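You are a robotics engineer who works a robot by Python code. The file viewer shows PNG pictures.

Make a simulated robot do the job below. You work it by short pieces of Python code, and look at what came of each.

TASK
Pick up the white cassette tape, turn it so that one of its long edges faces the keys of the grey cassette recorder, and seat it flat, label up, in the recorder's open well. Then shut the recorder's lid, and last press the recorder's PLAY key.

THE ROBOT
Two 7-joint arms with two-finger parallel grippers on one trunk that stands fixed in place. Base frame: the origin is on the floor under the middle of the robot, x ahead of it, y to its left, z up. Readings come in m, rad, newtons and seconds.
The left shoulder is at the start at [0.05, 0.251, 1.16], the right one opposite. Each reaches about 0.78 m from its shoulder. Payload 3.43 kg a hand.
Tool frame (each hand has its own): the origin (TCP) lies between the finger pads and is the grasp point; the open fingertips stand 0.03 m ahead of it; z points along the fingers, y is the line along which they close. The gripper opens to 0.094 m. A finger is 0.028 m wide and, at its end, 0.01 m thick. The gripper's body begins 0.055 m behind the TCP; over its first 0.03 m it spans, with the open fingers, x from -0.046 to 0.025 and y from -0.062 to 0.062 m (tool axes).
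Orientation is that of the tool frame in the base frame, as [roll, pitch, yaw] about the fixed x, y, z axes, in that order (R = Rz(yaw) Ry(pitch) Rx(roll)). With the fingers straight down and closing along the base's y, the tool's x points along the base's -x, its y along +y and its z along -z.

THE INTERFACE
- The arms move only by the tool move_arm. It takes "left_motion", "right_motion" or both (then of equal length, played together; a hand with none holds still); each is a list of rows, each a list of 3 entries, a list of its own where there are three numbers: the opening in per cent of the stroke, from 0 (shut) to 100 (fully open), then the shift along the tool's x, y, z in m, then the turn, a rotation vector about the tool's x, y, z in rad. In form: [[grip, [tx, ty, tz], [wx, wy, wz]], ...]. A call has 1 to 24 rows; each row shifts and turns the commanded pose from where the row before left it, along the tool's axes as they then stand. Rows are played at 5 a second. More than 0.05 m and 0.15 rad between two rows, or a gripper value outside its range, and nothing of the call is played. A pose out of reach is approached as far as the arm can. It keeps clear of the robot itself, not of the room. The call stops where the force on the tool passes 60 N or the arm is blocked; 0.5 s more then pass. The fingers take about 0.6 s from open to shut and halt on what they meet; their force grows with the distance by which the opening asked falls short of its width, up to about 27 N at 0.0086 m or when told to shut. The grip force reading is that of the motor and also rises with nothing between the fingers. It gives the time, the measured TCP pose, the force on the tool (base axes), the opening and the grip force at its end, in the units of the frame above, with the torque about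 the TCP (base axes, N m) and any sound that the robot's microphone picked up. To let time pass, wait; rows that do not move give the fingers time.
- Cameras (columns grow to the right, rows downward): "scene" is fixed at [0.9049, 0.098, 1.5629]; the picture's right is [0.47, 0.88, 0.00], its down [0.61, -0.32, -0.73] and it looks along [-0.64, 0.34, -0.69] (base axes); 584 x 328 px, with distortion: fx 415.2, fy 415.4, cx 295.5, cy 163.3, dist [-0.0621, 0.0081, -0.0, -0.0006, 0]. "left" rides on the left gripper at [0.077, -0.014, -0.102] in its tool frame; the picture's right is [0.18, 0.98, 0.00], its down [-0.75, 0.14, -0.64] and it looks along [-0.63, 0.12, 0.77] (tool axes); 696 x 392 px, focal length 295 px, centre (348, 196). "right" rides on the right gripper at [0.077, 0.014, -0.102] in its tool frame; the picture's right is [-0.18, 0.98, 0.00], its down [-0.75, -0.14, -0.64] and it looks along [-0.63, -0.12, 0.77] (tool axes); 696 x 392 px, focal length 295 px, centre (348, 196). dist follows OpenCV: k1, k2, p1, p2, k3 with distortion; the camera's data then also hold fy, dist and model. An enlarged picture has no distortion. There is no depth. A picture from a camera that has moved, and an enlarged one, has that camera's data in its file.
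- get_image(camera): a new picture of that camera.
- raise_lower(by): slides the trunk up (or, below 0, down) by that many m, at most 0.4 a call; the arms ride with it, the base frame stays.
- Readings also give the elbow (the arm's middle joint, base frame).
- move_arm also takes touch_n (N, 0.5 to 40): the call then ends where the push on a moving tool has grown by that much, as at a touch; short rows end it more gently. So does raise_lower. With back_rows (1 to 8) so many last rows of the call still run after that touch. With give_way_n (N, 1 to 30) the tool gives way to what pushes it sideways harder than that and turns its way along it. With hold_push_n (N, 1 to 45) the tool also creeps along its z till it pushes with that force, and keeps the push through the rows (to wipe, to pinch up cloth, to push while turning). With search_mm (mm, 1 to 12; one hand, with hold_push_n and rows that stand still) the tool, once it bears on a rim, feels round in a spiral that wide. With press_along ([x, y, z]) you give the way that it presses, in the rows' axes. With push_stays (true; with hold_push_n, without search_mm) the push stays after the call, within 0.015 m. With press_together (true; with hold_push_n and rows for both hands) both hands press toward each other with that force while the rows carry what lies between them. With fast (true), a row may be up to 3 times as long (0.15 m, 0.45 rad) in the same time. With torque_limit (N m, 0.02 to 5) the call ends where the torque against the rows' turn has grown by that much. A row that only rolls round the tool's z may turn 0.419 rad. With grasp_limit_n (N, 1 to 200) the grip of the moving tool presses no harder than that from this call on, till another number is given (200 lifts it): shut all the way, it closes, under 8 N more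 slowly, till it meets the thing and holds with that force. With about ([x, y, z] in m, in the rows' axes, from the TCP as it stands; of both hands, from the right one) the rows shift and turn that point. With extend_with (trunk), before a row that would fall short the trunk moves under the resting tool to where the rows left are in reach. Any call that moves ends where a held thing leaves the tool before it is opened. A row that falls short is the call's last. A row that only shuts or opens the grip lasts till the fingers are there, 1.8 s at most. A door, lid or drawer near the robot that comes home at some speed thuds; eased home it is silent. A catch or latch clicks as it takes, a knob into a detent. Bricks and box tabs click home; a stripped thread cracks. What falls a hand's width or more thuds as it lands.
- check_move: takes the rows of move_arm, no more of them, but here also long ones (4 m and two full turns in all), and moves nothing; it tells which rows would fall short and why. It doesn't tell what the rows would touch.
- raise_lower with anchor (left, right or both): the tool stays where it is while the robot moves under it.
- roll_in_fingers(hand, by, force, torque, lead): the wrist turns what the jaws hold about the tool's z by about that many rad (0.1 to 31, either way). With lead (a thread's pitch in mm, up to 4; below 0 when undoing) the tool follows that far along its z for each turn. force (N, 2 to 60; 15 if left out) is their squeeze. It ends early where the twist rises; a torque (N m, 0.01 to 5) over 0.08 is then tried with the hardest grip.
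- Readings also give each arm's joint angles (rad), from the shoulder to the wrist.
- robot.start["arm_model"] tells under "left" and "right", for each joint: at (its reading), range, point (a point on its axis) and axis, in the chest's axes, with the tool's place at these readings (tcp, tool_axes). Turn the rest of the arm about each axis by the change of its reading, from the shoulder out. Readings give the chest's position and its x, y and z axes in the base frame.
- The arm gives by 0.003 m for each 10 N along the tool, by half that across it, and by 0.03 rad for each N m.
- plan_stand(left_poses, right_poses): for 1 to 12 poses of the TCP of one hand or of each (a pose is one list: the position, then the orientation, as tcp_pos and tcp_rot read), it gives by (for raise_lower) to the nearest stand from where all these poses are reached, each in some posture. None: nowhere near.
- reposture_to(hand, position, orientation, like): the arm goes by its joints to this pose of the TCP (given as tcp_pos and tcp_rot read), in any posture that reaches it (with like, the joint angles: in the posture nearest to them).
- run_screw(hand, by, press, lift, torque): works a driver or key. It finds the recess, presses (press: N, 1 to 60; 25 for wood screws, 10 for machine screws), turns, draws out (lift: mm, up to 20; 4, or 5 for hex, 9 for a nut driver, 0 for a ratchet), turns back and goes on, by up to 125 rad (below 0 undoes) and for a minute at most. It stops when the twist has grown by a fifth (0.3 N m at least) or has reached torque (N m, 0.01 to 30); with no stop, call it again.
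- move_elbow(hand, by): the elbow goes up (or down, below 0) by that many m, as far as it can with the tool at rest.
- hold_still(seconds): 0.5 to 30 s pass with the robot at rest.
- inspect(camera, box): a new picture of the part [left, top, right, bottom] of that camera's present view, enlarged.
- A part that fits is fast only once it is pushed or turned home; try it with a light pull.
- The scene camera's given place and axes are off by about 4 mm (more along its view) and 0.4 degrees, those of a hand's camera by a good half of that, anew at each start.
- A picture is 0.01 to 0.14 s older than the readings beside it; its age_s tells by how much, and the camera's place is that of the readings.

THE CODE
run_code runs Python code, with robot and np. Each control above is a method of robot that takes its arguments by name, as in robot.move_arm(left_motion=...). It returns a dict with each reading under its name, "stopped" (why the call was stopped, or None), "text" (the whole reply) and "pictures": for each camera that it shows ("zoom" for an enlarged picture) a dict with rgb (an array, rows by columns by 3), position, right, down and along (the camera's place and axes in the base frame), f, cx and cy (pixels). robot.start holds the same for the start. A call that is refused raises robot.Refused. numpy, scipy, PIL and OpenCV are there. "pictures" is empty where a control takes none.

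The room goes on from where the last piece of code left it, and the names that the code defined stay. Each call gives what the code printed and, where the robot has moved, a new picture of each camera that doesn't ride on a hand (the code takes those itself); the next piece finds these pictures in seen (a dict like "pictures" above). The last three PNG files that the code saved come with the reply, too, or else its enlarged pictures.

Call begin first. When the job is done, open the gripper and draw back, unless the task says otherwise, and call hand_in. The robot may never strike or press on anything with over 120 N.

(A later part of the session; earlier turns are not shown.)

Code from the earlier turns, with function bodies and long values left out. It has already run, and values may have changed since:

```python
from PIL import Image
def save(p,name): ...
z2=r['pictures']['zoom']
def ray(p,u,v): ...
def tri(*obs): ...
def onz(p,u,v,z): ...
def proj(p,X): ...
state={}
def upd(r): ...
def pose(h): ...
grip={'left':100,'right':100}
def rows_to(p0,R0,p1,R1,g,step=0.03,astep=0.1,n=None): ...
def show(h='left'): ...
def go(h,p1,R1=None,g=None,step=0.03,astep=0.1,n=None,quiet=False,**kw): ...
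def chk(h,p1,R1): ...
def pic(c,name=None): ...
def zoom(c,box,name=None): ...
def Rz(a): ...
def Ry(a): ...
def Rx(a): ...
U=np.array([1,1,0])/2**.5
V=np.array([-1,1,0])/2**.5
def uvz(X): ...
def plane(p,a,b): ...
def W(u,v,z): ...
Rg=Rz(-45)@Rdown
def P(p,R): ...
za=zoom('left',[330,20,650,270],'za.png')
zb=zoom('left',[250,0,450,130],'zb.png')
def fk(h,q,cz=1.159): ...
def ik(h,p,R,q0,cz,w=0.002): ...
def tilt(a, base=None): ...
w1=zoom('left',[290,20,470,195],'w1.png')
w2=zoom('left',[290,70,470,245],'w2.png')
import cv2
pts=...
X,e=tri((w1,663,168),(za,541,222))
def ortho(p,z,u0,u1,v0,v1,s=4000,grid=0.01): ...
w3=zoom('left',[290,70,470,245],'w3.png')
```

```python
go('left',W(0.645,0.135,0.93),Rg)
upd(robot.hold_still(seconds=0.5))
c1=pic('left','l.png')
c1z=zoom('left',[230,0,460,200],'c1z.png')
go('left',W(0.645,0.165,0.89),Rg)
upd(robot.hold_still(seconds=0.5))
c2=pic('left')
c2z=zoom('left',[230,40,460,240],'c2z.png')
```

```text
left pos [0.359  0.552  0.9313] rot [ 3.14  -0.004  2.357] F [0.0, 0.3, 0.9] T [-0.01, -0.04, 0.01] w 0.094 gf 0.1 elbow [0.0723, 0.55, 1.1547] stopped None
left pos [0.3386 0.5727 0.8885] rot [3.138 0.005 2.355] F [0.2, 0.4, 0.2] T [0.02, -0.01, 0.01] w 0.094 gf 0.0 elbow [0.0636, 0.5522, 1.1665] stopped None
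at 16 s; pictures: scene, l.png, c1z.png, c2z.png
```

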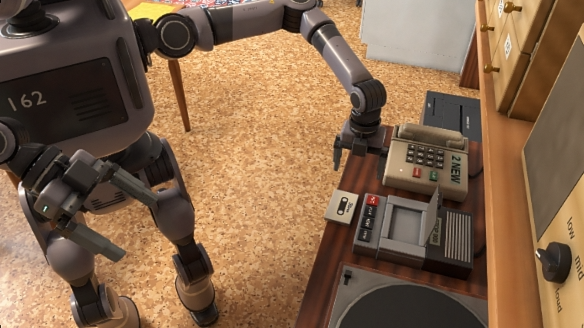

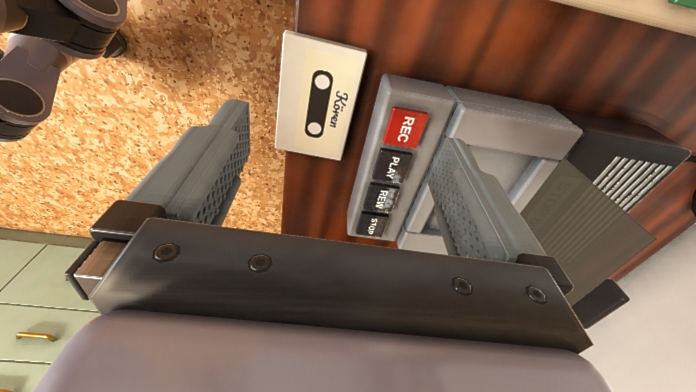

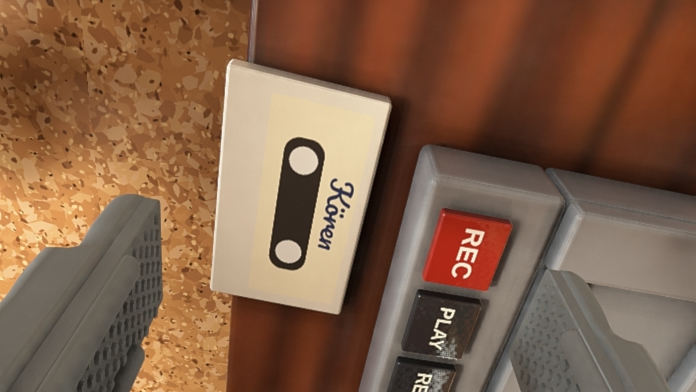

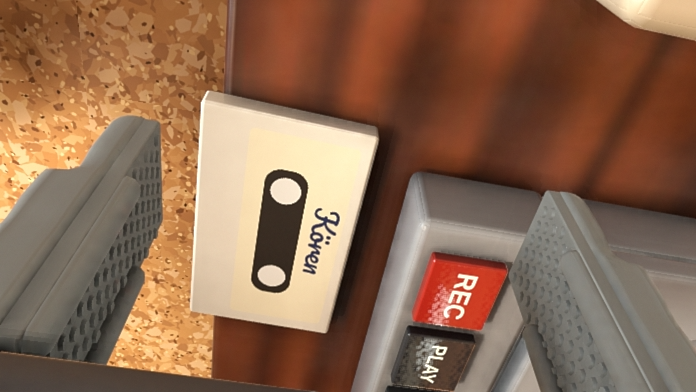

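```python
pts=[('B',(391,103),(378,137),(349,44)),('C',(339,314),(327,333),(288,367)),('D',(210,289),(190,310),(105,329)),('h1',(302,160),(286,191),(230,132)),('h2',(288,254),(271,277),(211,270)),('REC',(467,253),(461,296),(459,255)),('recbottom',(424,146),(415,173),(400,111)),('rectop',(432,183),(424,222),(405,150))]
for n,a,b,c in pts:
    X,e=tri((c1z,*a),(c2z,*b),(zb,*c));print(n,uvz(X),e)
for z in(0.782,0.786,0.79):
  for p,cs in((c1z,[(227,67),(391,103),(339,314),(210,289)]),(c2z,[(202,101),(378,137),(327,333),(190,310)])):
    Q=np.array([uvz(onz(p,*c,z)) for c in cs]);print(z,Q.mean(0),np.linalg.norm(Q-np.roll(Q,-1,0),axis=1),np.degrees(np.arctan2(*((Q[0]+Q[1]-Q[2]-Q[3])[:2]))))
Image.fromarray(np.hstack([ortho(p,0.785,0.57,0.70,0.04,0.17) for p in(c1z,c2z)])).save('o1.png')
Image.fromarray(np.hstack([ortho(p,0.815,0.62,0.75,0.02,0.16) for p in(c1z,c2z)])).save('o2.png')
```

```text
B [0.655  0.1568 0.7931] [0.0003, 0.0003, 0.0005]
C [0.6519 0.0563 0.7904] [0.0003, 0.0002, 0.0004]
D [0.5884 0.0592 0.7906] [0.0002, 0.0001, 0.0003]
h1 [0.6245 0.1284 0.7917] [0.0005, 0.0002, 0.0004]
h2 [0.623  0.0866 0.7934] [0.0006, 0.0003, 0.0004]
REC [0.694  0.1157 0.8247] [0.0006, 0.0003, 0.0009]
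recbottom [0.6735 0.141  0.784 ] [0.0005, 0.0003, 0.0007]
rectop [0.6746 0.1375 0.8144] [0.0008, 0.0003, 0.0005]
0.782 [0.6215 0.1034 0.782 ] [0.0655 0.103  0.0656 0.1011] 2.094176078601196
0.782 [0.6215 0.1013 0.782 ] [0.0657 0.1036 0.0663 0.1025] 2.066685065312362
0.786 [0.6216 0.1051 0.786 ] [0.0644 0.1014 0.0646 0.0995] 2.0941760786011914
0.786 [0.6216 0.104  0.786 ] [0.0644 0.1016 0.065  0.1005] 2.066685065312327
0.79 [0.6217 0.1069 0.79  ] [0.0634 0.0997 0.0635 0.0979] 2.0941760786011554
0.79 [0.6218 0.1067 0.79  ] [0.0631 0.0996 0.0637 0.0985] 2.066685065312325
at 16 s; pictures: o1.png, o2.png
```

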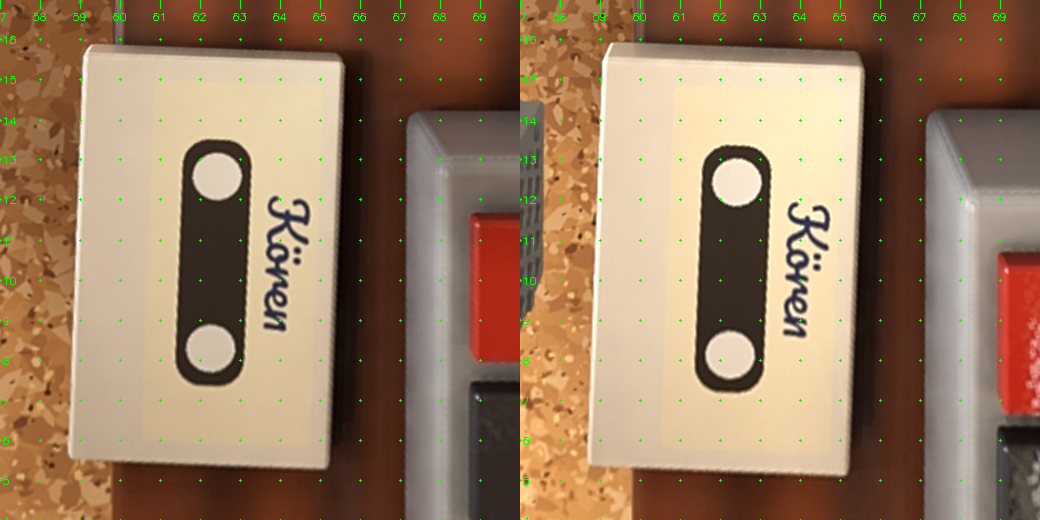

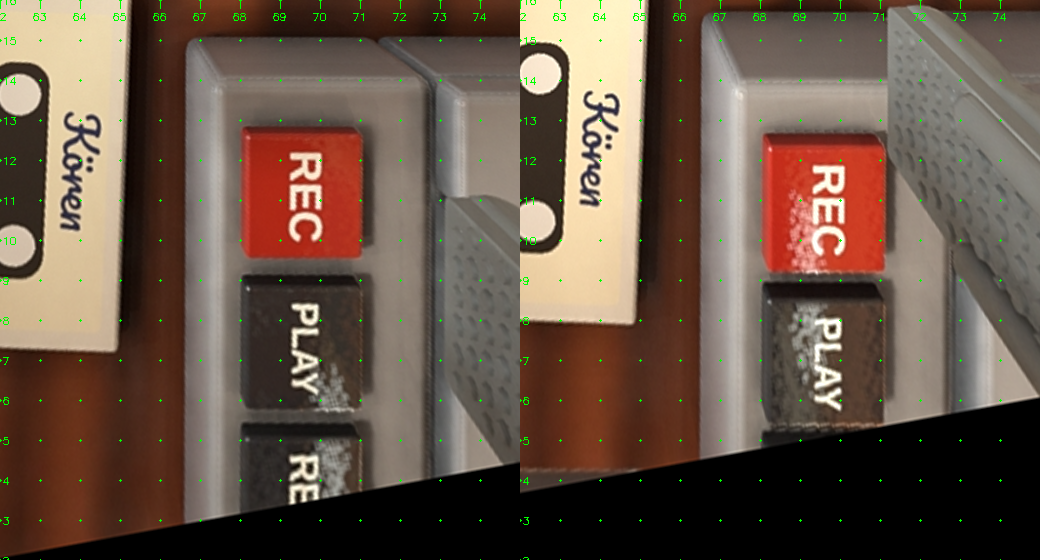

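```python
f1=zoom('left',[410,125,590,305],'f1.png')
f2=zoom('left',[60,90,280,310],'f2.png')
pT,RT=pose('left')
def tool_on(p,u,v,ax,val):
    o,d=ray(p,u,v);o=RT.T@(o-pT);d=RT.T@d
    return o+d*(val-o[ax])/d[ax]
for a in[(446,138),(466,142),(481,170),(497,178),(545,255),(430,178)]:
    print(a,tool_on(c2,*a,0,0.014),tool_on(c2,*a,1,0.047))
for a in[(248,101),(226,100),(208,125),(188,127),(125,200),(250,148)]:
    print(a,tool_on(c2,*a,0,0.014),tool_on(c2,*a,1,-0.047))
for a in[(148,217),(548,266),(592,345),(90,297)]:print(a,tool_on(c2,*a,0,0.022))
```

```text
(446, 138) [0.014  0.0461 0.0283] [0.0131 0.047  0.0302]
(466, 142) [0.014  0.0564 0.0277] [0.0222 0.047  0.0105]
(481, 170) [0.014  0.0554 0.0033] [ 0.0214  0.047  -0.0093]
(497, 178) [ 0.014   0.061  -0.0011] [ 0.0254  0.047  -0.0197]
(545, 255) [ 0.014   0.0603 -0.0421] [ 0.0249  0.047  -0.0526]
(430, 178) [ 0.014   0.0295 -0.009 ] [-0.0105  0.047   0.028 ]
(248, 101) [ 0.014  -0.0499  0.0308] [ 0.0191 -0.047   0.0198]
(226, 100) [ 0.014  -0.0589  0.0279] [ 0.0304 -0.047  -0.0067]
(208, 125) [ 0.014  -0.0582  0.0036] [ 0.0297 -0.047  -0.0232]
(188, 127) [ 0.014  -0.064  -0.0002] [ 0.0351 -0.047  -0.035 ]
(125, 200) [ 0.014  -0.0635 -0.042 ] [ 0.0346 -0.047  -0.062 ]
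(250, 148) [ 0.014  -0.0394 -0.0078] [-0.0047 -0.047   0.0207]
(148, 217) [ 0.022 -0.05  -0.054]
(548, 266) [ 0.022   0.0492 -0.0537]
(592, 345) [ 0.022   0.0477 -0.074 ]
(90, 297) [ 0.022  -0.0497 -0.0737]
at 16 s; pictures: f1.png, f2.png
```

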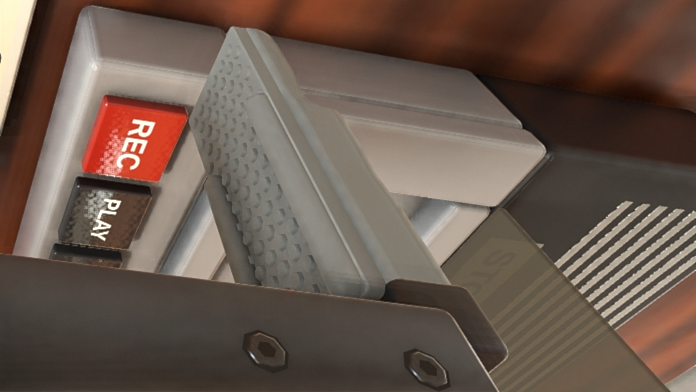

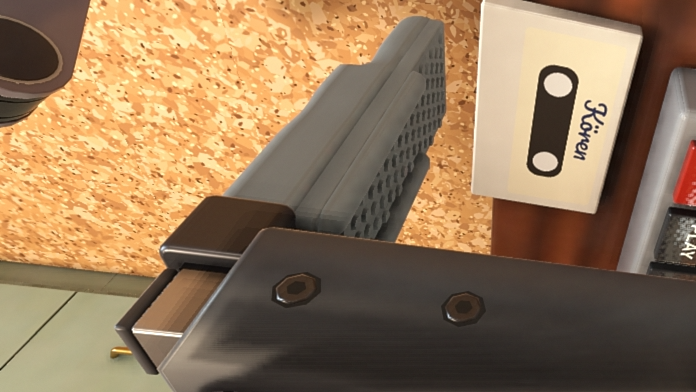

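```python
def rel(h,d,n=1,g=None,rot=None,quiet=False,**kw):
    p,R=pose(h)
    if g is None:g=grip[h]
    grip[h]=g
    d=np.array(d,float);R1=R if rot is None else rot@R
    rows=rows_to(p,R,p+d,R1,g,n=n)
    r=upd(robot.move_arm(**{h+'_motion':rows},**kw))
    if not quiet: sh(h)
    return r
def sh(h='left'):
    p,R=pose(h);tip=p+0.03*R[:,2]
    print('tcp',uvz(p),'tip',uvz(tip),'zaxis',uvz(R[:,2]),'yaw %.2f'%np.degrees(np.arctan2(R[:,1]@V,R[:,1]@U)),'F',uvz(np.array(state[h+'_ft_force'])).round(1),'T',uvz(np.array(state[h+'_torque'])).round(2),'w',state[h+'_gripper_width'],'gf',state[h+'_grasp_force'],'stop',state['stopped'])
def still(t=0.5,h='left'):
    r=upd(robot.hold_still(seconds=t));sh(h);return r
Rc=Rz(-2.08)@Rg
go('left',W(0.625,0.107,0.87),Rc,g=0,step=0.015,quiet=True);still()
go('left',W(0.625,0.107,0.83),Rc,step=0.01,quiet=True);still()
r=rel('left',[0,0,-0.02],n=20,touch_n=2.5);print(r['text'])
still()
t1=pic('left','l.png')
```

```text
tcp [0.6264 0.1055 0.8708] tip [0.6264 0.1056 0.8408] zaxis [ 0.0007  0.003  -1.    ] yaw -2.30 F [ 0.5 -0.2  0.5] T [ 0.02  0.04 -0.04] w 0.0 gf 21.0 stop None
tcp [0.624  0.1069 0.8288] tip [0.624  0.107  0.7988] zaxis [ 0.0007  0.003  -1.    ] yaw -2.30 F [ 0.2  0.6 -0.4] T [ 0.05  0.02 -0.01] w 0.0 gf 21.5 stop None
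tcp [0.6248 0.1065 0.8214] tip [0.6248 0.1066 0.7914] zaxis [ 0.0007  0.003  -1.    ] yaw -2.30 F [-0.4 -0.   0.6] T [-0.01  0.05  0.05] w 0.0 gf 21.3 stop stopped in row 11 (left hand): the force on the tool changed by as much as was asked; the commanded pose now lies on the row's line, as far along as the tool got
clock: 22.2
left_tcp_pos: [0.3665, 0.5171, 0.8214]
left_tcp_rot: [3.141, -0.003, 2.316]
left_ft_force: [-0.3, -0.3, 0.6]
left_torque: [-0.04, 0.03, 0.05]
left_gripper_width: 0.0
left_grasp_force: 21.3
left_joint angles: [0.482, 1.384, -0.817, 1.588, 1.388, -1.253, -0.663]
left_elbow: [0.0949, 0.5424, 1.101]
right_tcp_pos: [0.4485, 0.0513, 1.0988]
right_tcp_rot: [3.136, 0.872, -2.279]
right_ft_force: [-0.1, -0.5, 0.9]
right_torque: [0.02, 0.02, 0.02]
right_gripper_width: 0.0941
right_grasp_force: 0.0
right_joint angles: [1.621, 0.387, -1.417, 1.934, -2.056, 1.054, -2.334]
right_elbow: [0.3306, -0.3429, 1.176]
left joints allow a turn about the tool's z of: [2.269, -3.665]
trunk travel left (down, up): [-0.376, 0.056]
chest position: [0.0004, 0.0, 1.1604]
chest axes: [[1.0, 0.0, 0.0], [0.0, 1.0, 0.0], [0.0, 0.0, 1.0]]
stopped in row 11 (left hand): the force on the tool changed by as much as was asked; the commanded pose now lies on the row's line, as far along as the tool got
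tcp [0.6248 0.1065 0.8214] tip [0.6248 0.1066 0.7914] zaxis [ 0.0007  0.003  -1.    ] yaw -2.30 F [ 0.3  0.6 -1. ] T [-0.   -0.01  0.02] w 0.0 gf 21.1 stop None
at 23 s; pictures: scene, l.png
```

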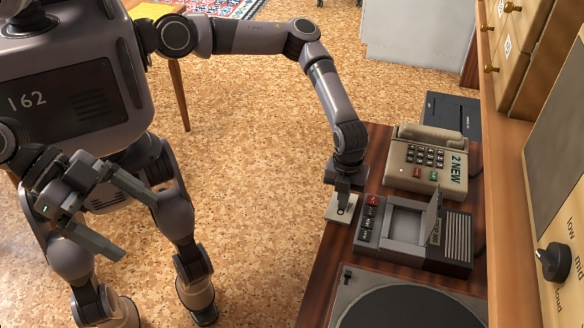

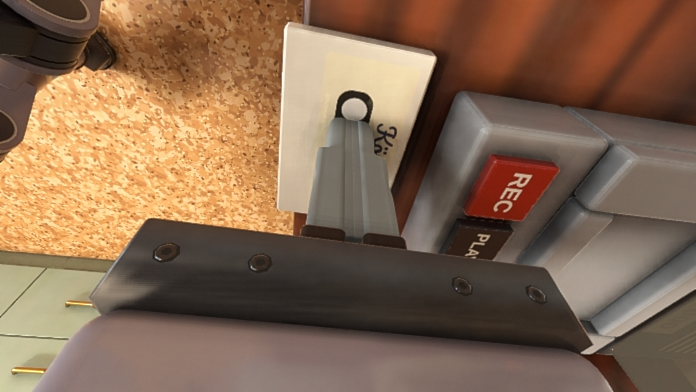

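```python
for i in range(8):
    rel('left',[0,0,-0.0006],quiet=True);still(0.8)
    if state['left_ft_force'][2]>2.5:break
t1=pic('left','l.png')
```

```text
tcp [0.6248 0.1063 0.8214] tip [0.6248 0.1064 0.7914] zaxis [ 0.0007  0.003  -1.    ] yaw -2.30 F [-0.6  0.2  0.4] T [0.01 0.01 0.  ] w 0.0 gf 21.0 stop None
tcp [0.6249 0.1064 0.8213] tip [0.6249 0.1065 0.7913] zaxis [ 0.0007  0.003  -1.    ] yaw -2.30 F [ 0.9 -0.1  2.4] T [-0.02  0.04 -0.01] w 0.0 gf 21.3 stop None
tcp [0.6248 0.1065 0.8213] tip [0.6248 0.1065 0.7913] zaxis [ 0.0016 -0.0001 -1.    ] yaw -2.25 F [ 1.1 -1.3  4.4] T [-0.01 -0.    0.01] w 0.0 gf 21.0 stop None
at 26 s; pictures: scene, l.png
```

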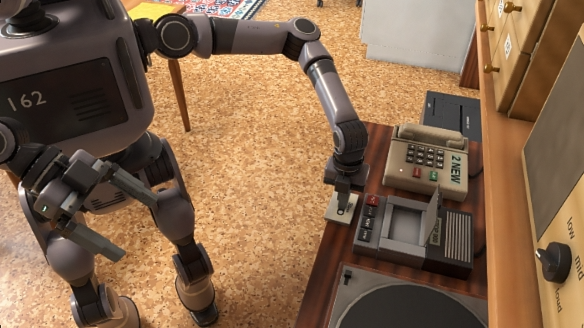

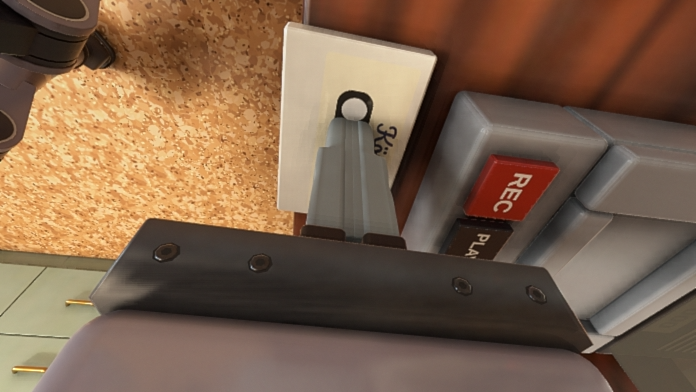

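```python
tz=zoom('left',[250,10,470,230],'tz.png')
pT,RT=pose('left')
def ortho_tool(p,zt,y0,y1,x0,x1,s=4000,T=None):
    pT,RT=T if T is not None else pose('left')
    q=dict(p);B=np.array([V,U,[0,0,-1.]]).T  # tool->pseudo world
    q['position']=B@RT.T@(np.array(p['position'])-pT)
    for k in('right','down','along'):q[k]=B@RT.T@np.array(p[k])
    return ortho(q,-zt,y0,y1,x0,x1,s)
Image.fromarray(ortho_tool(tz,0.03,-0.05,0.07,-0.06,0.06,s=6000)).save('o1.png')
print(RT.T@(np.array(tz['position'])-pT))
rel('left',[0,0,0.0013+0.010],n=3)
rel('left',[0,0,0],n=4,g=100*0.072/0.094);still()
```

```text
[ 0.0775 -0.0146 -0.1009]
tcp [0.6241 0.1078 0.83  ] tip [0.6241 0.1079 0.8   ] zaxis [ 0.0007  0.004  -1.    ] yaw -2.19 F [ 0.4 -0.3 -0.1] T [0.   0.   0.02] w 0.0 gf 21.2 stop None
tcp [0.6244 0.1079 0.8302] tip [0.6242 0.1079 0.8002] zaxis [-0.0066  0.0012 -1.    ] yaw -1.73 F [-0.   1.1 -0.7] T [-0.    0.04  0.  ] w 0.072 gf 0.0 stop None
tcp [0.6244 0.1079 0.8302] tip [0.6242 0.1079 0.8002] zaxis [-0.0066  0.0012 -1.    ] yaw -1.73 F [-0.4 -0.4 -0.4] T [-0.01 -0.02  0.02] w 0.072 gf 0.0 stop None
at 29 s; pictures: scene, tz.png, o1.png
```

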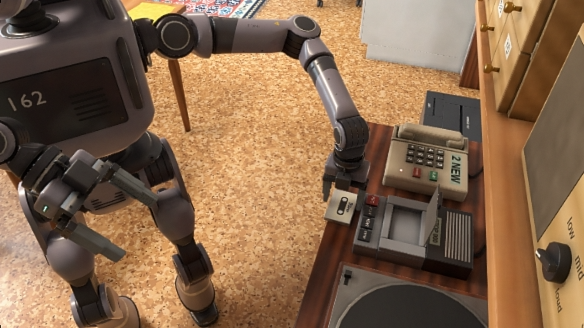

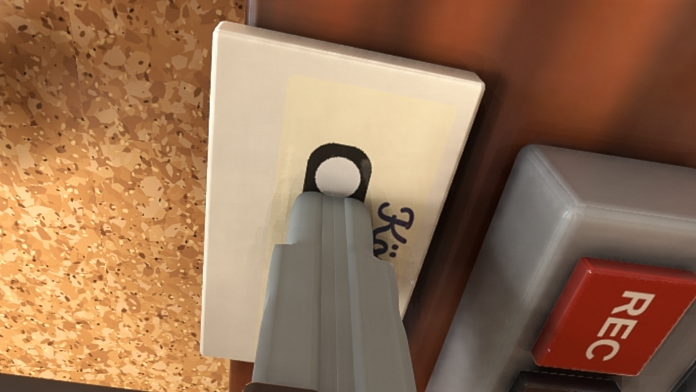

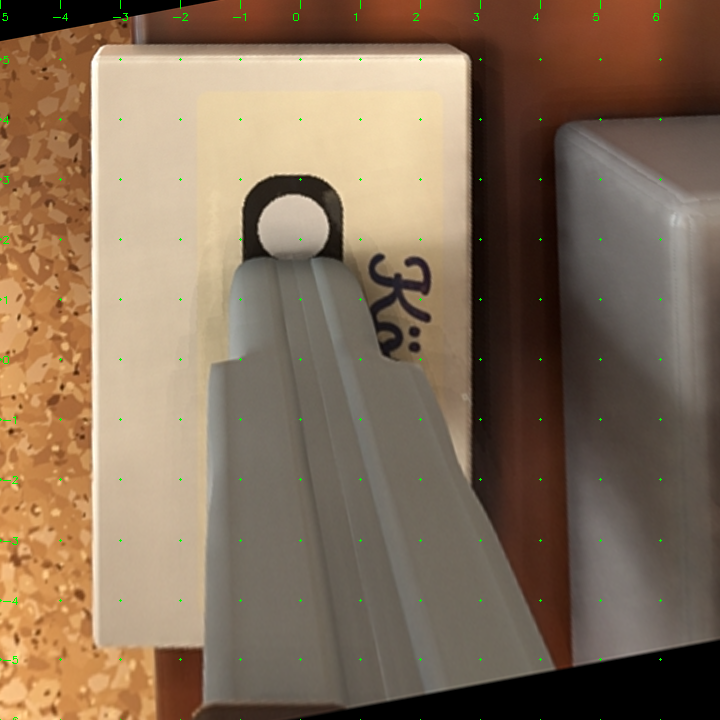

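```python
rel('left',-0.0020*U,n=3,g=100*0.069/0.094);still()
g1=zoom('left',[240,10,480,230],'g1.png')
rel('left',[0,0,-0.0155],n=14,touch_n=3);still(0.8)
g2=zoom('left',[240,10,480,230],'g2.png')
g3=zoom('scene',[310,170,400,230],'g3.png')
```

```text
tcp [0.6235 0.1083 0.8307] tip [0.6233 0.1083 0.8007] zaxis [-0.0055  0.0022 -1.    ] yaw -1.90 F [-0.6  0.6 -1.2] T [-0.   -0.01  0.04] w 0.069 gf 0.1 stop None
tcp [0.6234 0.1083 0.8307] tip [0.6232 0.1084 0.8007] zaxis [-0.0065  0.0022 -1.    ] yaw -1.79 F [ 0.5 -0.6 -0.1] T [0.   0.01 0.04] w 0.069 gf 0.1 stop None
tcp [0.622  0.1089 0.8157] tip [0.6218 0.109  0.7857] zaxis [-0.0065  0.0022 -1.    ] yaw -1.79 F [-0.5 -0.2 -0.2] T [-0.03 -0.03 -0.02] w 0.069 gf 0.0 stop None
tcp [0.6218 0.1088 0.8158] tip [0.6216 0.1088 0.7858] zaxis [-0.0065  0.0022 -1.    ] yaw -1.79 F [ 0.4 -0.1 -0.2] T [ 0.05  0.01 -0.01] w 0.069 gf 0.0 stop None
at 35 s; pictures: scene, g1.png, g2.png, g3.png
```

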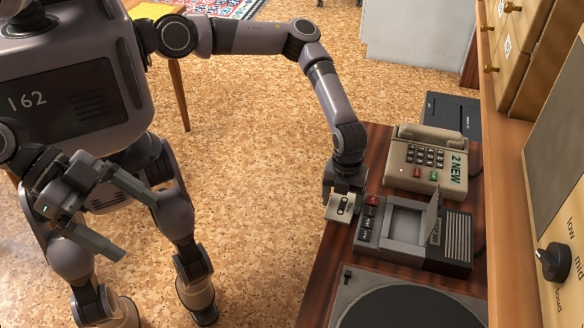

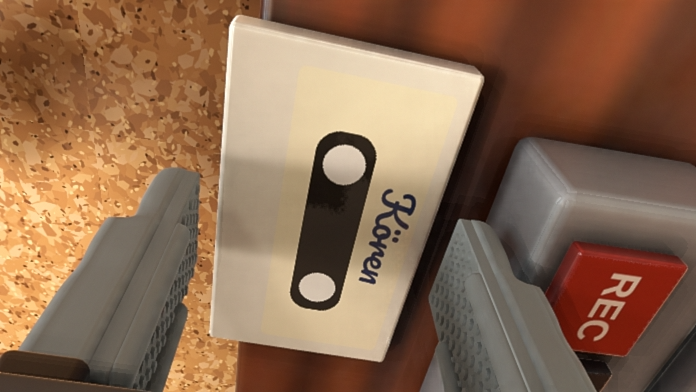

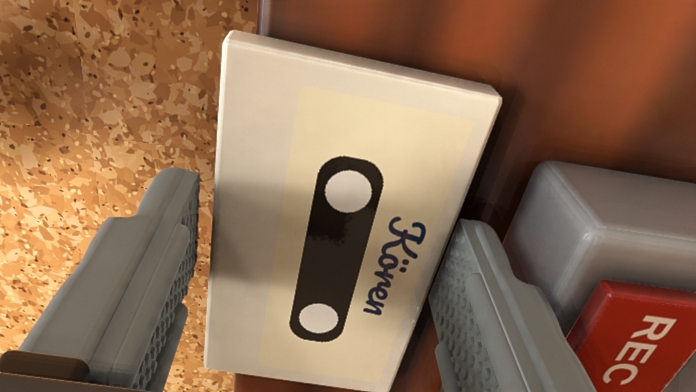

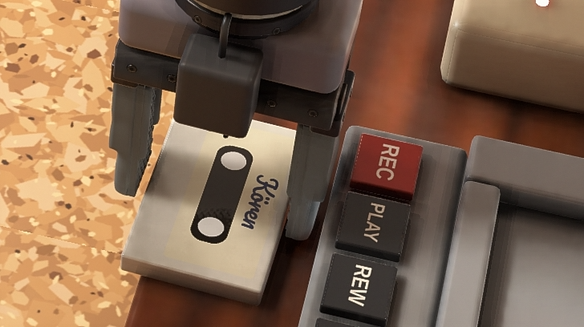

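```python
r=rel('left',[0,0,0],n=6,g=0,grasp_limit_n=18);still(0.8)
g2=zoom('left',[240,10,480,230],'g1.png')
r=rel('left',[0,0,0.02],n=5);still(1.0)
g4=zoom('left',[240,10,480,230],'g2.png')
g3=zoom('scene',[310,165,400,225],'g3.png')
```

```text
tcp [0.6218 0.1088 0.816 ] tip [0.6216 0.1088 0.786 ] zaxis [-0.0065  0.0022 -1.    ] yaw -1.79 F [-0.1 -0.1  0.8] T [-0.01  0.01  0.01] w 0.063 gf 15.8 stop None
tcp [0.6218 0.1088 0.816 ] tip [0.6216 0.1088 0.786 ] zaxis [-0.0065  0.0022 -1.    ] yaw -1.79 F [-0.3  0.6  0.8] T [0.01 0.01 0.04] w 0.063 gf 16.4 stop None
tcp [0.6215 0.1086 0.8345] tip [0.6213 0.1086 0.8045] zaxis [-0.0066  0.0002 -1.    ] yaw -1.79 F [0.1 0.8 0.1] T [0.01 0.01 0.02] w 0.063 gf 15.6 stop None
tcp [0.6215 0.1085 0.8342] tip [0.6212 0.1086 0.8042] zaxis [-0.0085  0.0033 -1.    ] yaw -1.73 F [-0.6 -0.1  0. ] T [ 0.05 -0.02 -0.03] w 0.063 gf 15.8 stop None
at 39 s; pictures: scene, g1.png, g2.png, g3.png
```

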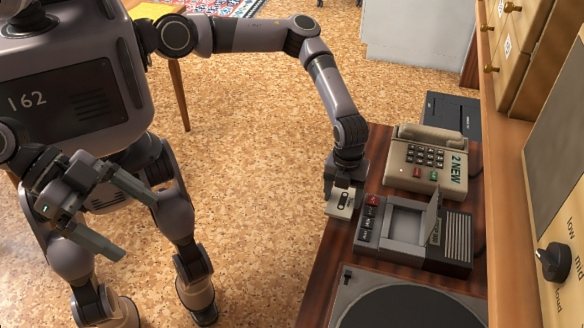

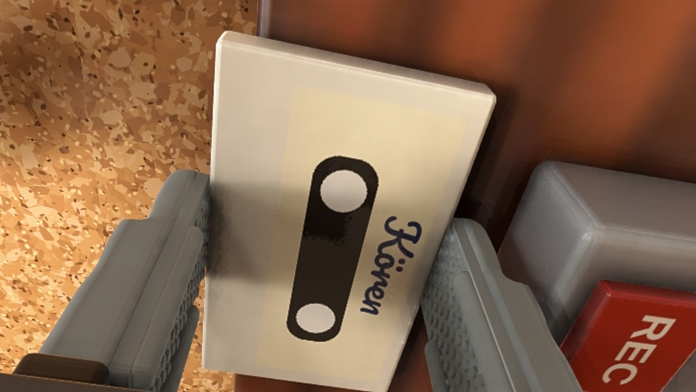

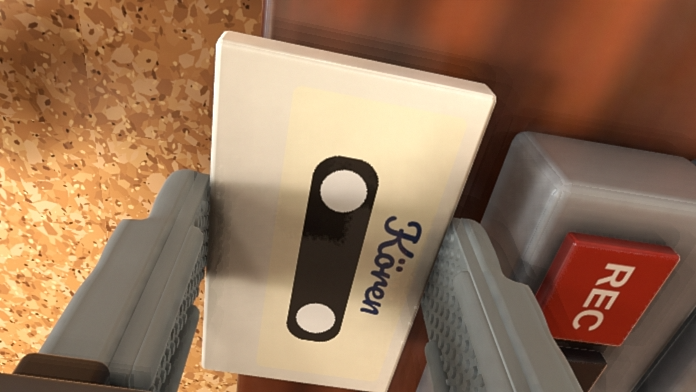

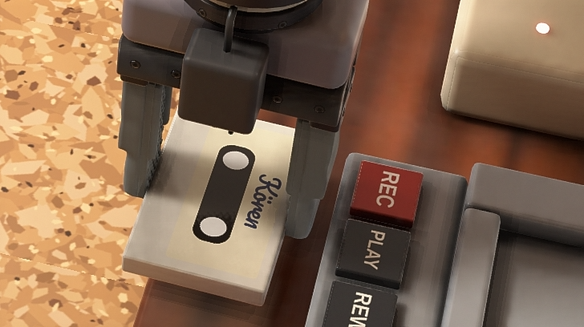

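```python
Image.fromarray(ortho_tool(g4,0.0245+0.002,-0.05,0.05,-0.06,0.06,s=6000)).save('o1.png')
Image.fromarray(np.hstack([ortho(p,0.830,0.72,0.83,-0.0,0.13) for p in(w1,w3,za)])).save('o2.png')
rel('left',[0,0,0.065],n=6);still()
```

```text
tcp [0.6218 0.1061 0.9   ] tip [0.6216 0.1062 0.87  ] zaxis [-0.0085  0.0033 -1.    ] yaw -1.73 F [ 0.6 -0.   0.3] T [-0.02  0.01  0.  ] w 0.063 gf 15.8 stop None
tcp [0.622  0.1063 0.8996] tip [0.6218 0.1064 0.8696] zaxis [-0.0085  0.0033 -1.    ] yaw -1.73 F [-0.5  0.5 -0.8] T [-0.01 -0.01 -0.01] w 0.063 gf 16.5 stop None
at 42 s; pictures: scene, o1.png, o2.png
```

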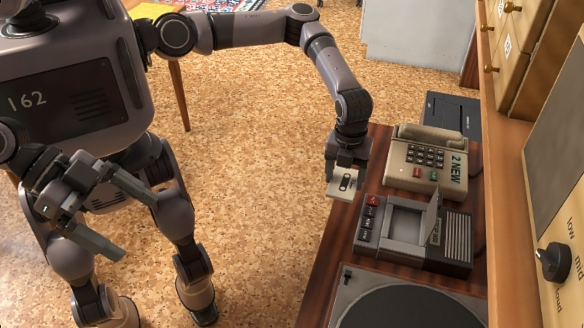

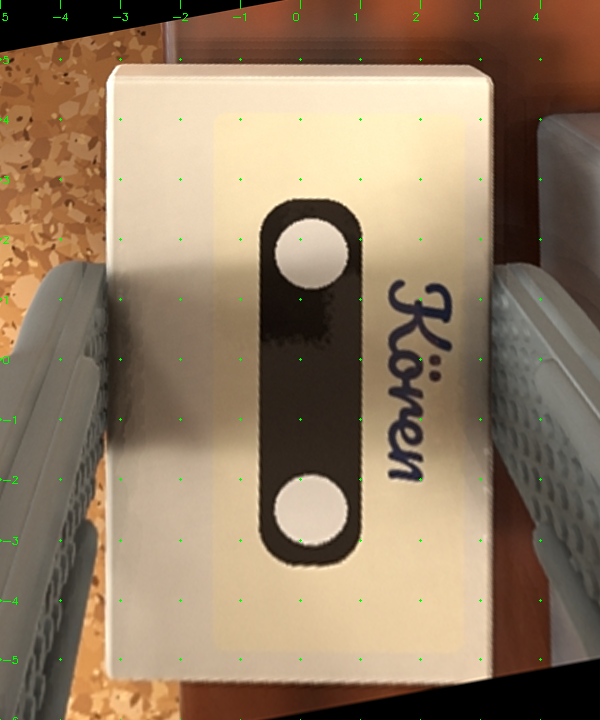

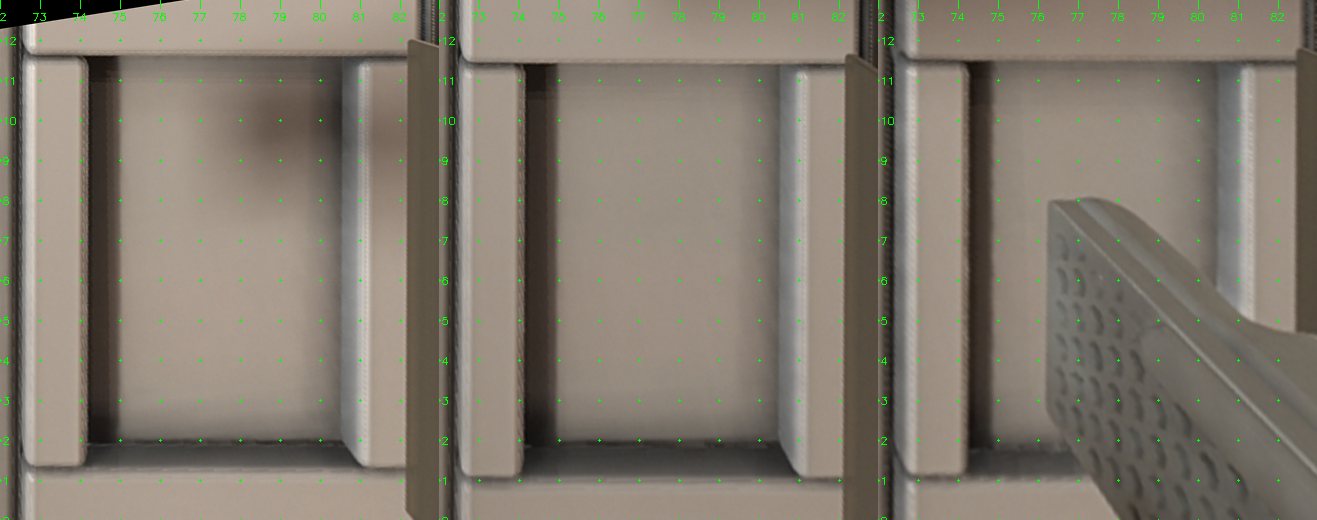

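```python
Rp=Rz(-0.3)@tilt(11)
nb=np.array([-0.003,-0.032,0.0365])
def tcp_for(u,v,z):return W(u,v,z)-Rp@nb
print(uvz(tcp_for(0.7445,0.0635,0.826)))
go('left',tcp_for(0.735,0.0635,0.868),Rp,step=0.012,astep=0.03,quiet=True);still()
p,R=pose('left');print('near bottom edge',uvz(p+R@nb))
h1=pic('left','l.png')
hs=zoom('scene',[350,170,460,260],'hs.png')
```

```text
[0.769  0.0664 0.8679]
tcp [0.7578 0.067  0.9115] tip [0.7637 0.0669 0.8821] zaxis [ 0.1973 -0.0008 -0.9803] yaw -0.54 F [ 0.5  0.2 -0.2] T [-0.   -0.03  0.02] w 0.063 gf 15.8 stop None
near bottom edge [0.7336 0.0642 0.8694]
at 45 s; pictures: scene, l.png, hs.png
```

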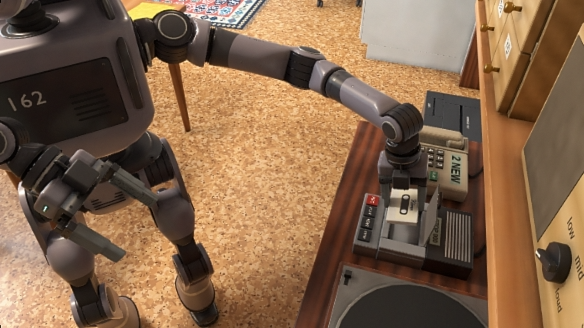

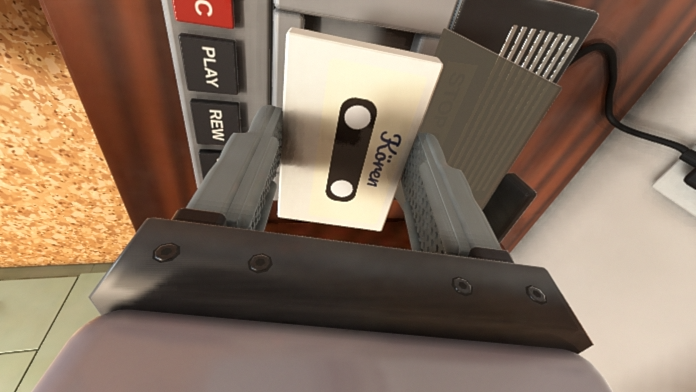

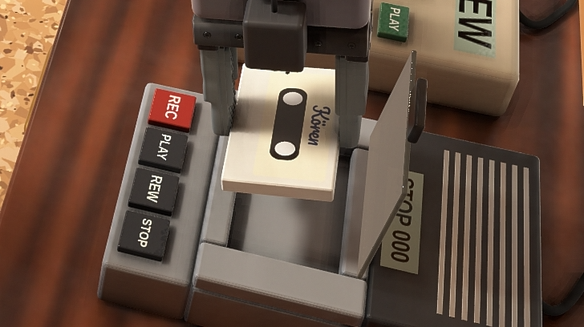

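```python
rel('left',W(0.0100,-0.0003,-0.030),n=10,touch_n=4,quiet=True);still(0.8)
p,R=pose('left');print('near bottom edge',uvz(p+R@nb))
h2=zoom('left',[240,0,480,135],'h2.png')
hs=zoom('scene',[365,195,455,255],'hs.png')
Image.fromarray(ortho(h2,0.830,0.71,0.84,0.07,0.135,s=7000)).save('o1.png')
for nm,x in dict(nb=[0.0472,-0.032,0.0365],fb=[0.0472,0.032,0.0365],nt=[0.0472,-0.032,0.0245]).items():print(nm,uvz(p+R@np.array(x)),proj(h2,p+R@np.array(x)))
```

```text
tcp [0.769  0.068  0.8827] tip [0.7749 0.0679 0.8533] zaxis [ 0.1973 -0.0028 -0.9803] yaw -0.52 F [1.  0.4 0.1] T [ 0.02 -0.01  0.  ] w 0.063 gf 15.7 stop None
near bottom edge [0.7448 0.0651 0.8406]
nb [0.7452 0.1153 0.8406] [152.9666  89.0791]
fb [0.808  0.1148 0.8532] [580.0991 177.1515]
nt [0.7429 0.1154 0.8523] [139.6803 108.4971]
at 48 s; pictures: scene, h2.png, hs.png, o1.png
```

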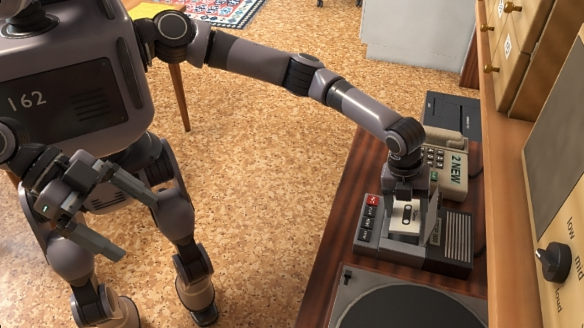

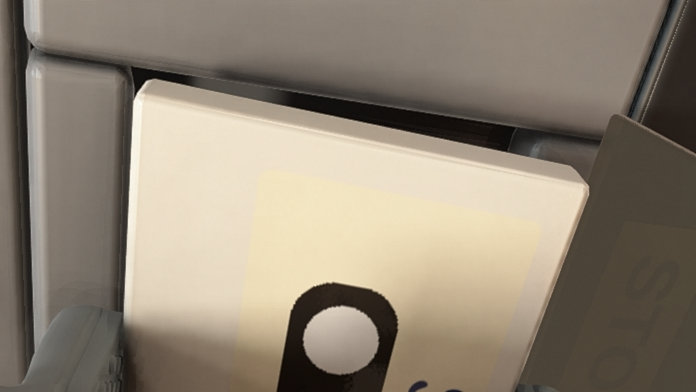

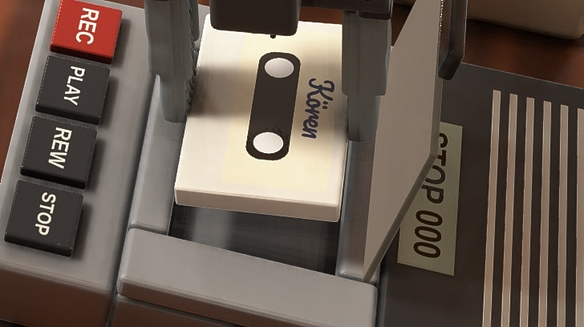

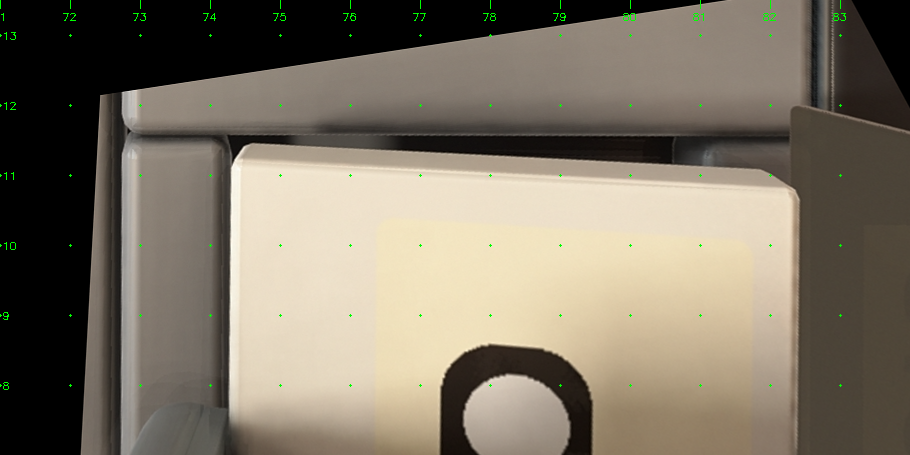

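```python
rel('left',W(0.0014,-0.0027,0),n=3,quiet=True)
rel('left',W(0,0,-0.007),n=7,touch_n=3,quiet=True);still(0.8)
p,R=pose('left');print('near bottom edge',uvz(p+R@nb))
h2=zoom('left',[240,0,480,135],'h2.png')
hs=zoom('scene',[375,205,445,250],'hs.png')
Image.fromarray(ortho(h2,0.830,0.71,0.84,0.07,0.135,s=7000)).save('o1.png')
```

```text
tcp [0.7698 0.0655 0.874 ] tip [0.7757 0.0655 0.8446] zaxis [ 0.1973 -0.0008 -0.9803] yaw -0.54 F [ 0.8 -0.4 -0.5] T [-0.02 -0.02 -0.02] w 0.063 gf 16.2 stop None
near bottom edge [0.7456 0.0627 0.8319]
at 51 s; pictures: scene, h2.png, hs.png, o1.png
```

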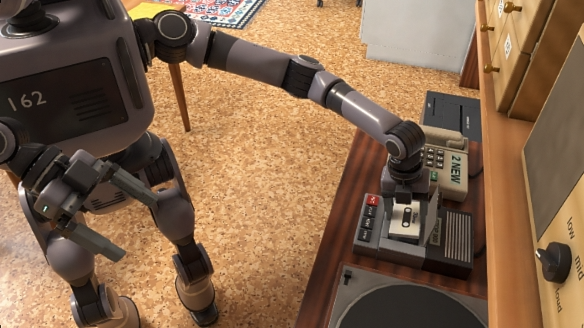

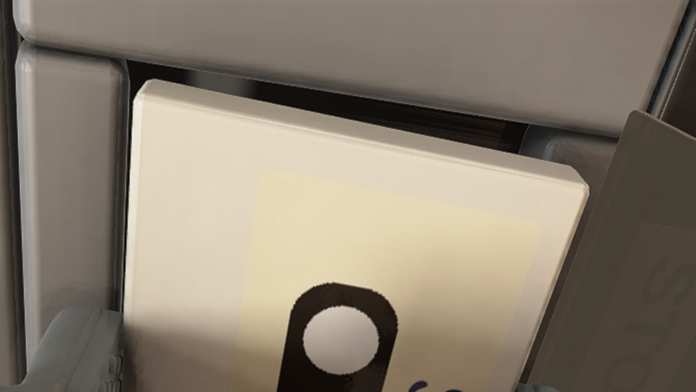

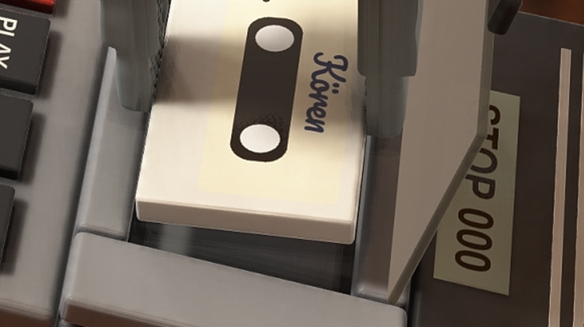

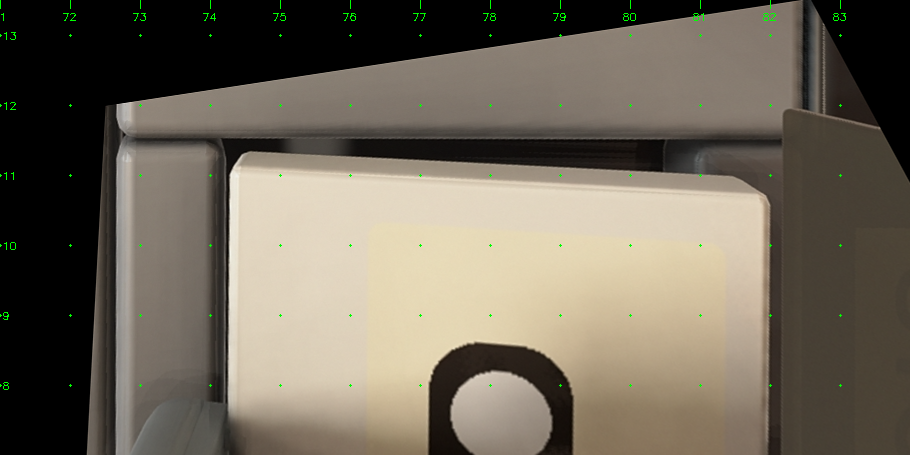

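```python
rel('left',W(0.0005,-0.0004,0),n=2,quiet=True)
r=rel('left',W(0,0,-0.014),n=20,touch_n=2.5);still(0.8)
p,R=pose('left');print('near bottom edge',uvz(p+R@nb))
h2=zoom('left',[240,0,480,135],'h2.png')
hs=zoom('scene',[375,205,445,250],'hs.png')
Image.fromarray(ortho(h2,0.828,0.71,0.84,0.07,0.135,s=7000)).save('o1.png')
```

```text
tcp [0.7718 0.063  0.8677] tip [0.7777 0.063  0.8383] zaxis [ 0.1953 -0.0008 -0.9807] yaw -0.54 F [0.2 0.1 0.9] T [ 0.02  0.01 -0.02] w 0.063 gf 15.7 stop stopped in row 12 (left hand): the force on the tool changed by as much as was asked; the commanded pose now lies on the row's line, as far along as the tool got
tcp [0.7719 0.0631 0.8677] tip [0.7777 0.063  0.8383] zaxis [ 0.1953 -0.0008 -0.9807] yaw -0.54 F [ 0.1  0.4 -0.1] T [-0.02  0.01  0.01] w 0.063 gf 16.5 stop None
near bottom edge [0.7476 0.0603 0.8256]
at 56 s; pictures: scene, h2.png, hs.png, o1.png
```

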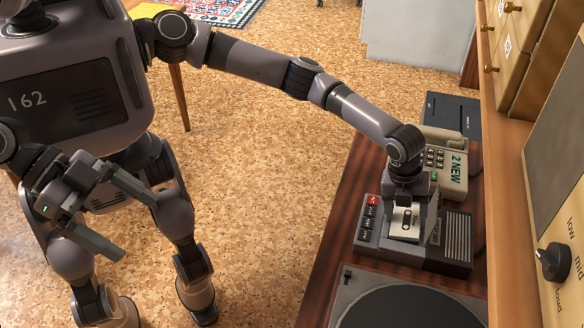

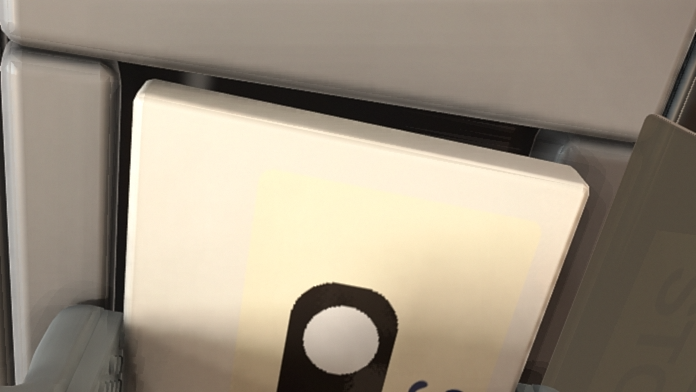

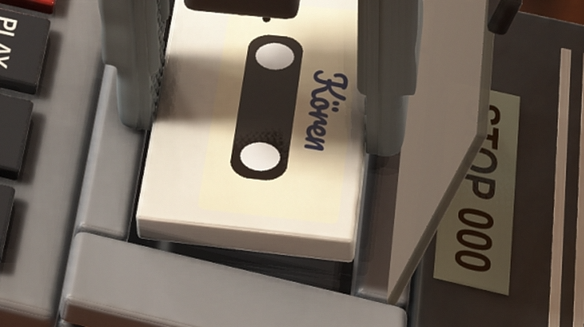

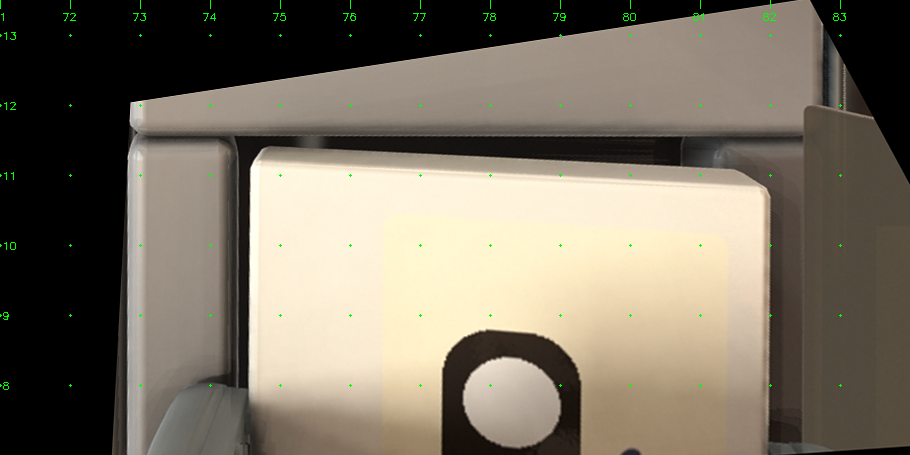

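```python
for i in range(4):
    rel('left',[0,0,-0.0006],quiet=True);still(1.2)
    if state['left_ft_force'][2]>3.5:break
h2=zoom('left',[240,0,480,135],'h2.png')
hs=zoom('scene',[378,222,426,249],'hs.png')
p,R=pose('left')
a=proj(hs,W(0.745,0.012,0.825));print(proj(hs,W(0.745,0.012,0.835))-a,proj(hs,W(0.745,0.022,0.825))-a)
```

```text
tcp [0.7719 0.0631 0.8676] tip [0.7777 0.063  0.8382] zaxis [ 0.1953 -0.0008 -0.9807] yaw -0.54 F [1.2 0.5 2.5] T [0.02 0.05 0.  ] w 0.0629 gf 15.6 stop None
tcp [0.7719 0.0631 0.8676] tip [0.7777 0.063  0.8382] zaxis [ 0.1953 -0.0008 -0.9807] yaw -0.54 F [1.1 0.6 2.8] T [ 0.05  0.02 -0.05] w 0.0629 gf 15.9 stop None
tcp [0.7719 0.0631 0.8676] tip [0.7777 0.063  0.8382] zaxis [ 0.1953 -0.0028 -0.9807] yaw -0.52 F [0.9 0.5 4.9] T [ 0.05  0.09 -0.04] w 0.0629 gf 15.9 stop None
[  8.5912 -33.2732] [  7.367  -42.3066]
at 60 s; pictures: scene, h2.png, hs.png
```

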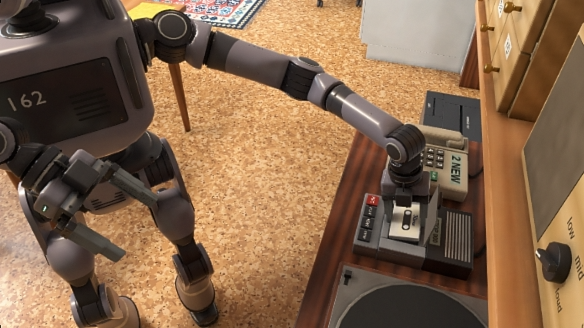

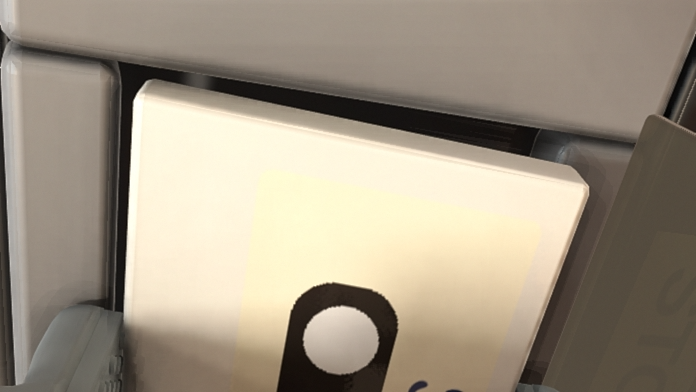

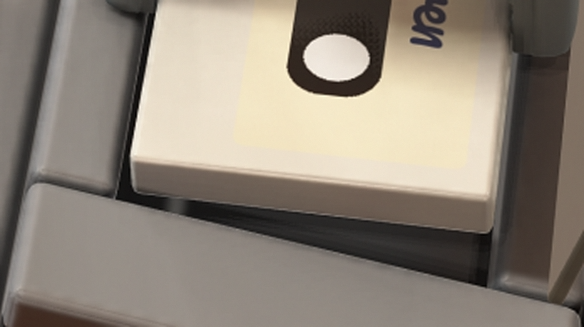

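```python
rel('left',W(0,0,0.0020),n=2,quiet=True)
rel('left',W(-0.0010,-0.0006,0),n=2,quiet=True);still(0.8)
h2=zoom('left',[240,0,480,135],'h1.png')
r=rel('left',[0,0,0],n=5,g=100*0.0675/0.094);print([l for l in r['text'].split('\n') if 'sound' in l or 'heard' in l]);still(0.8)
h3=zoom('left',[240,0,480,230],'h2.png')
hs=zoom('scene',[375,205,445,250],'hs.png')
```

```text
tcp [0.7707 0.0627 0.8675] tip [0.7766 0.0627 0.8381] zaxis [ 0.1973 -0.0008 -0.9803] yaw -0.54 F [ 0.3 -0.6 -0.1] T [ 0.    0.01 -0.01] w 0.0632 gf 15.9 stop None
tcp [0.7707 0.0626 0.8676] tip [0.7766 0.0626 0.8382] zaxis [ 0.1943 -0.0018 -0.9809] yaw -0.53 F [-0.4  0.5 -0.6] T [ 0.    0.03 -0.02] w 0.0677 gf 0.1 stop None
[]
tcp [0.7707 0.0628 0.8676] tip [0.7766 0.0627 0.8382] zaxis [ 0.1943 -0.0018 -0.9809] yaw -0.53 F [-0.2 -0.1  0.2] T [ 0.01 -0.01  0.02] w 0.0677 gf 0.1 stop None
at 65 s; pictures: scene, h1.png, h2.png, hs.png
```

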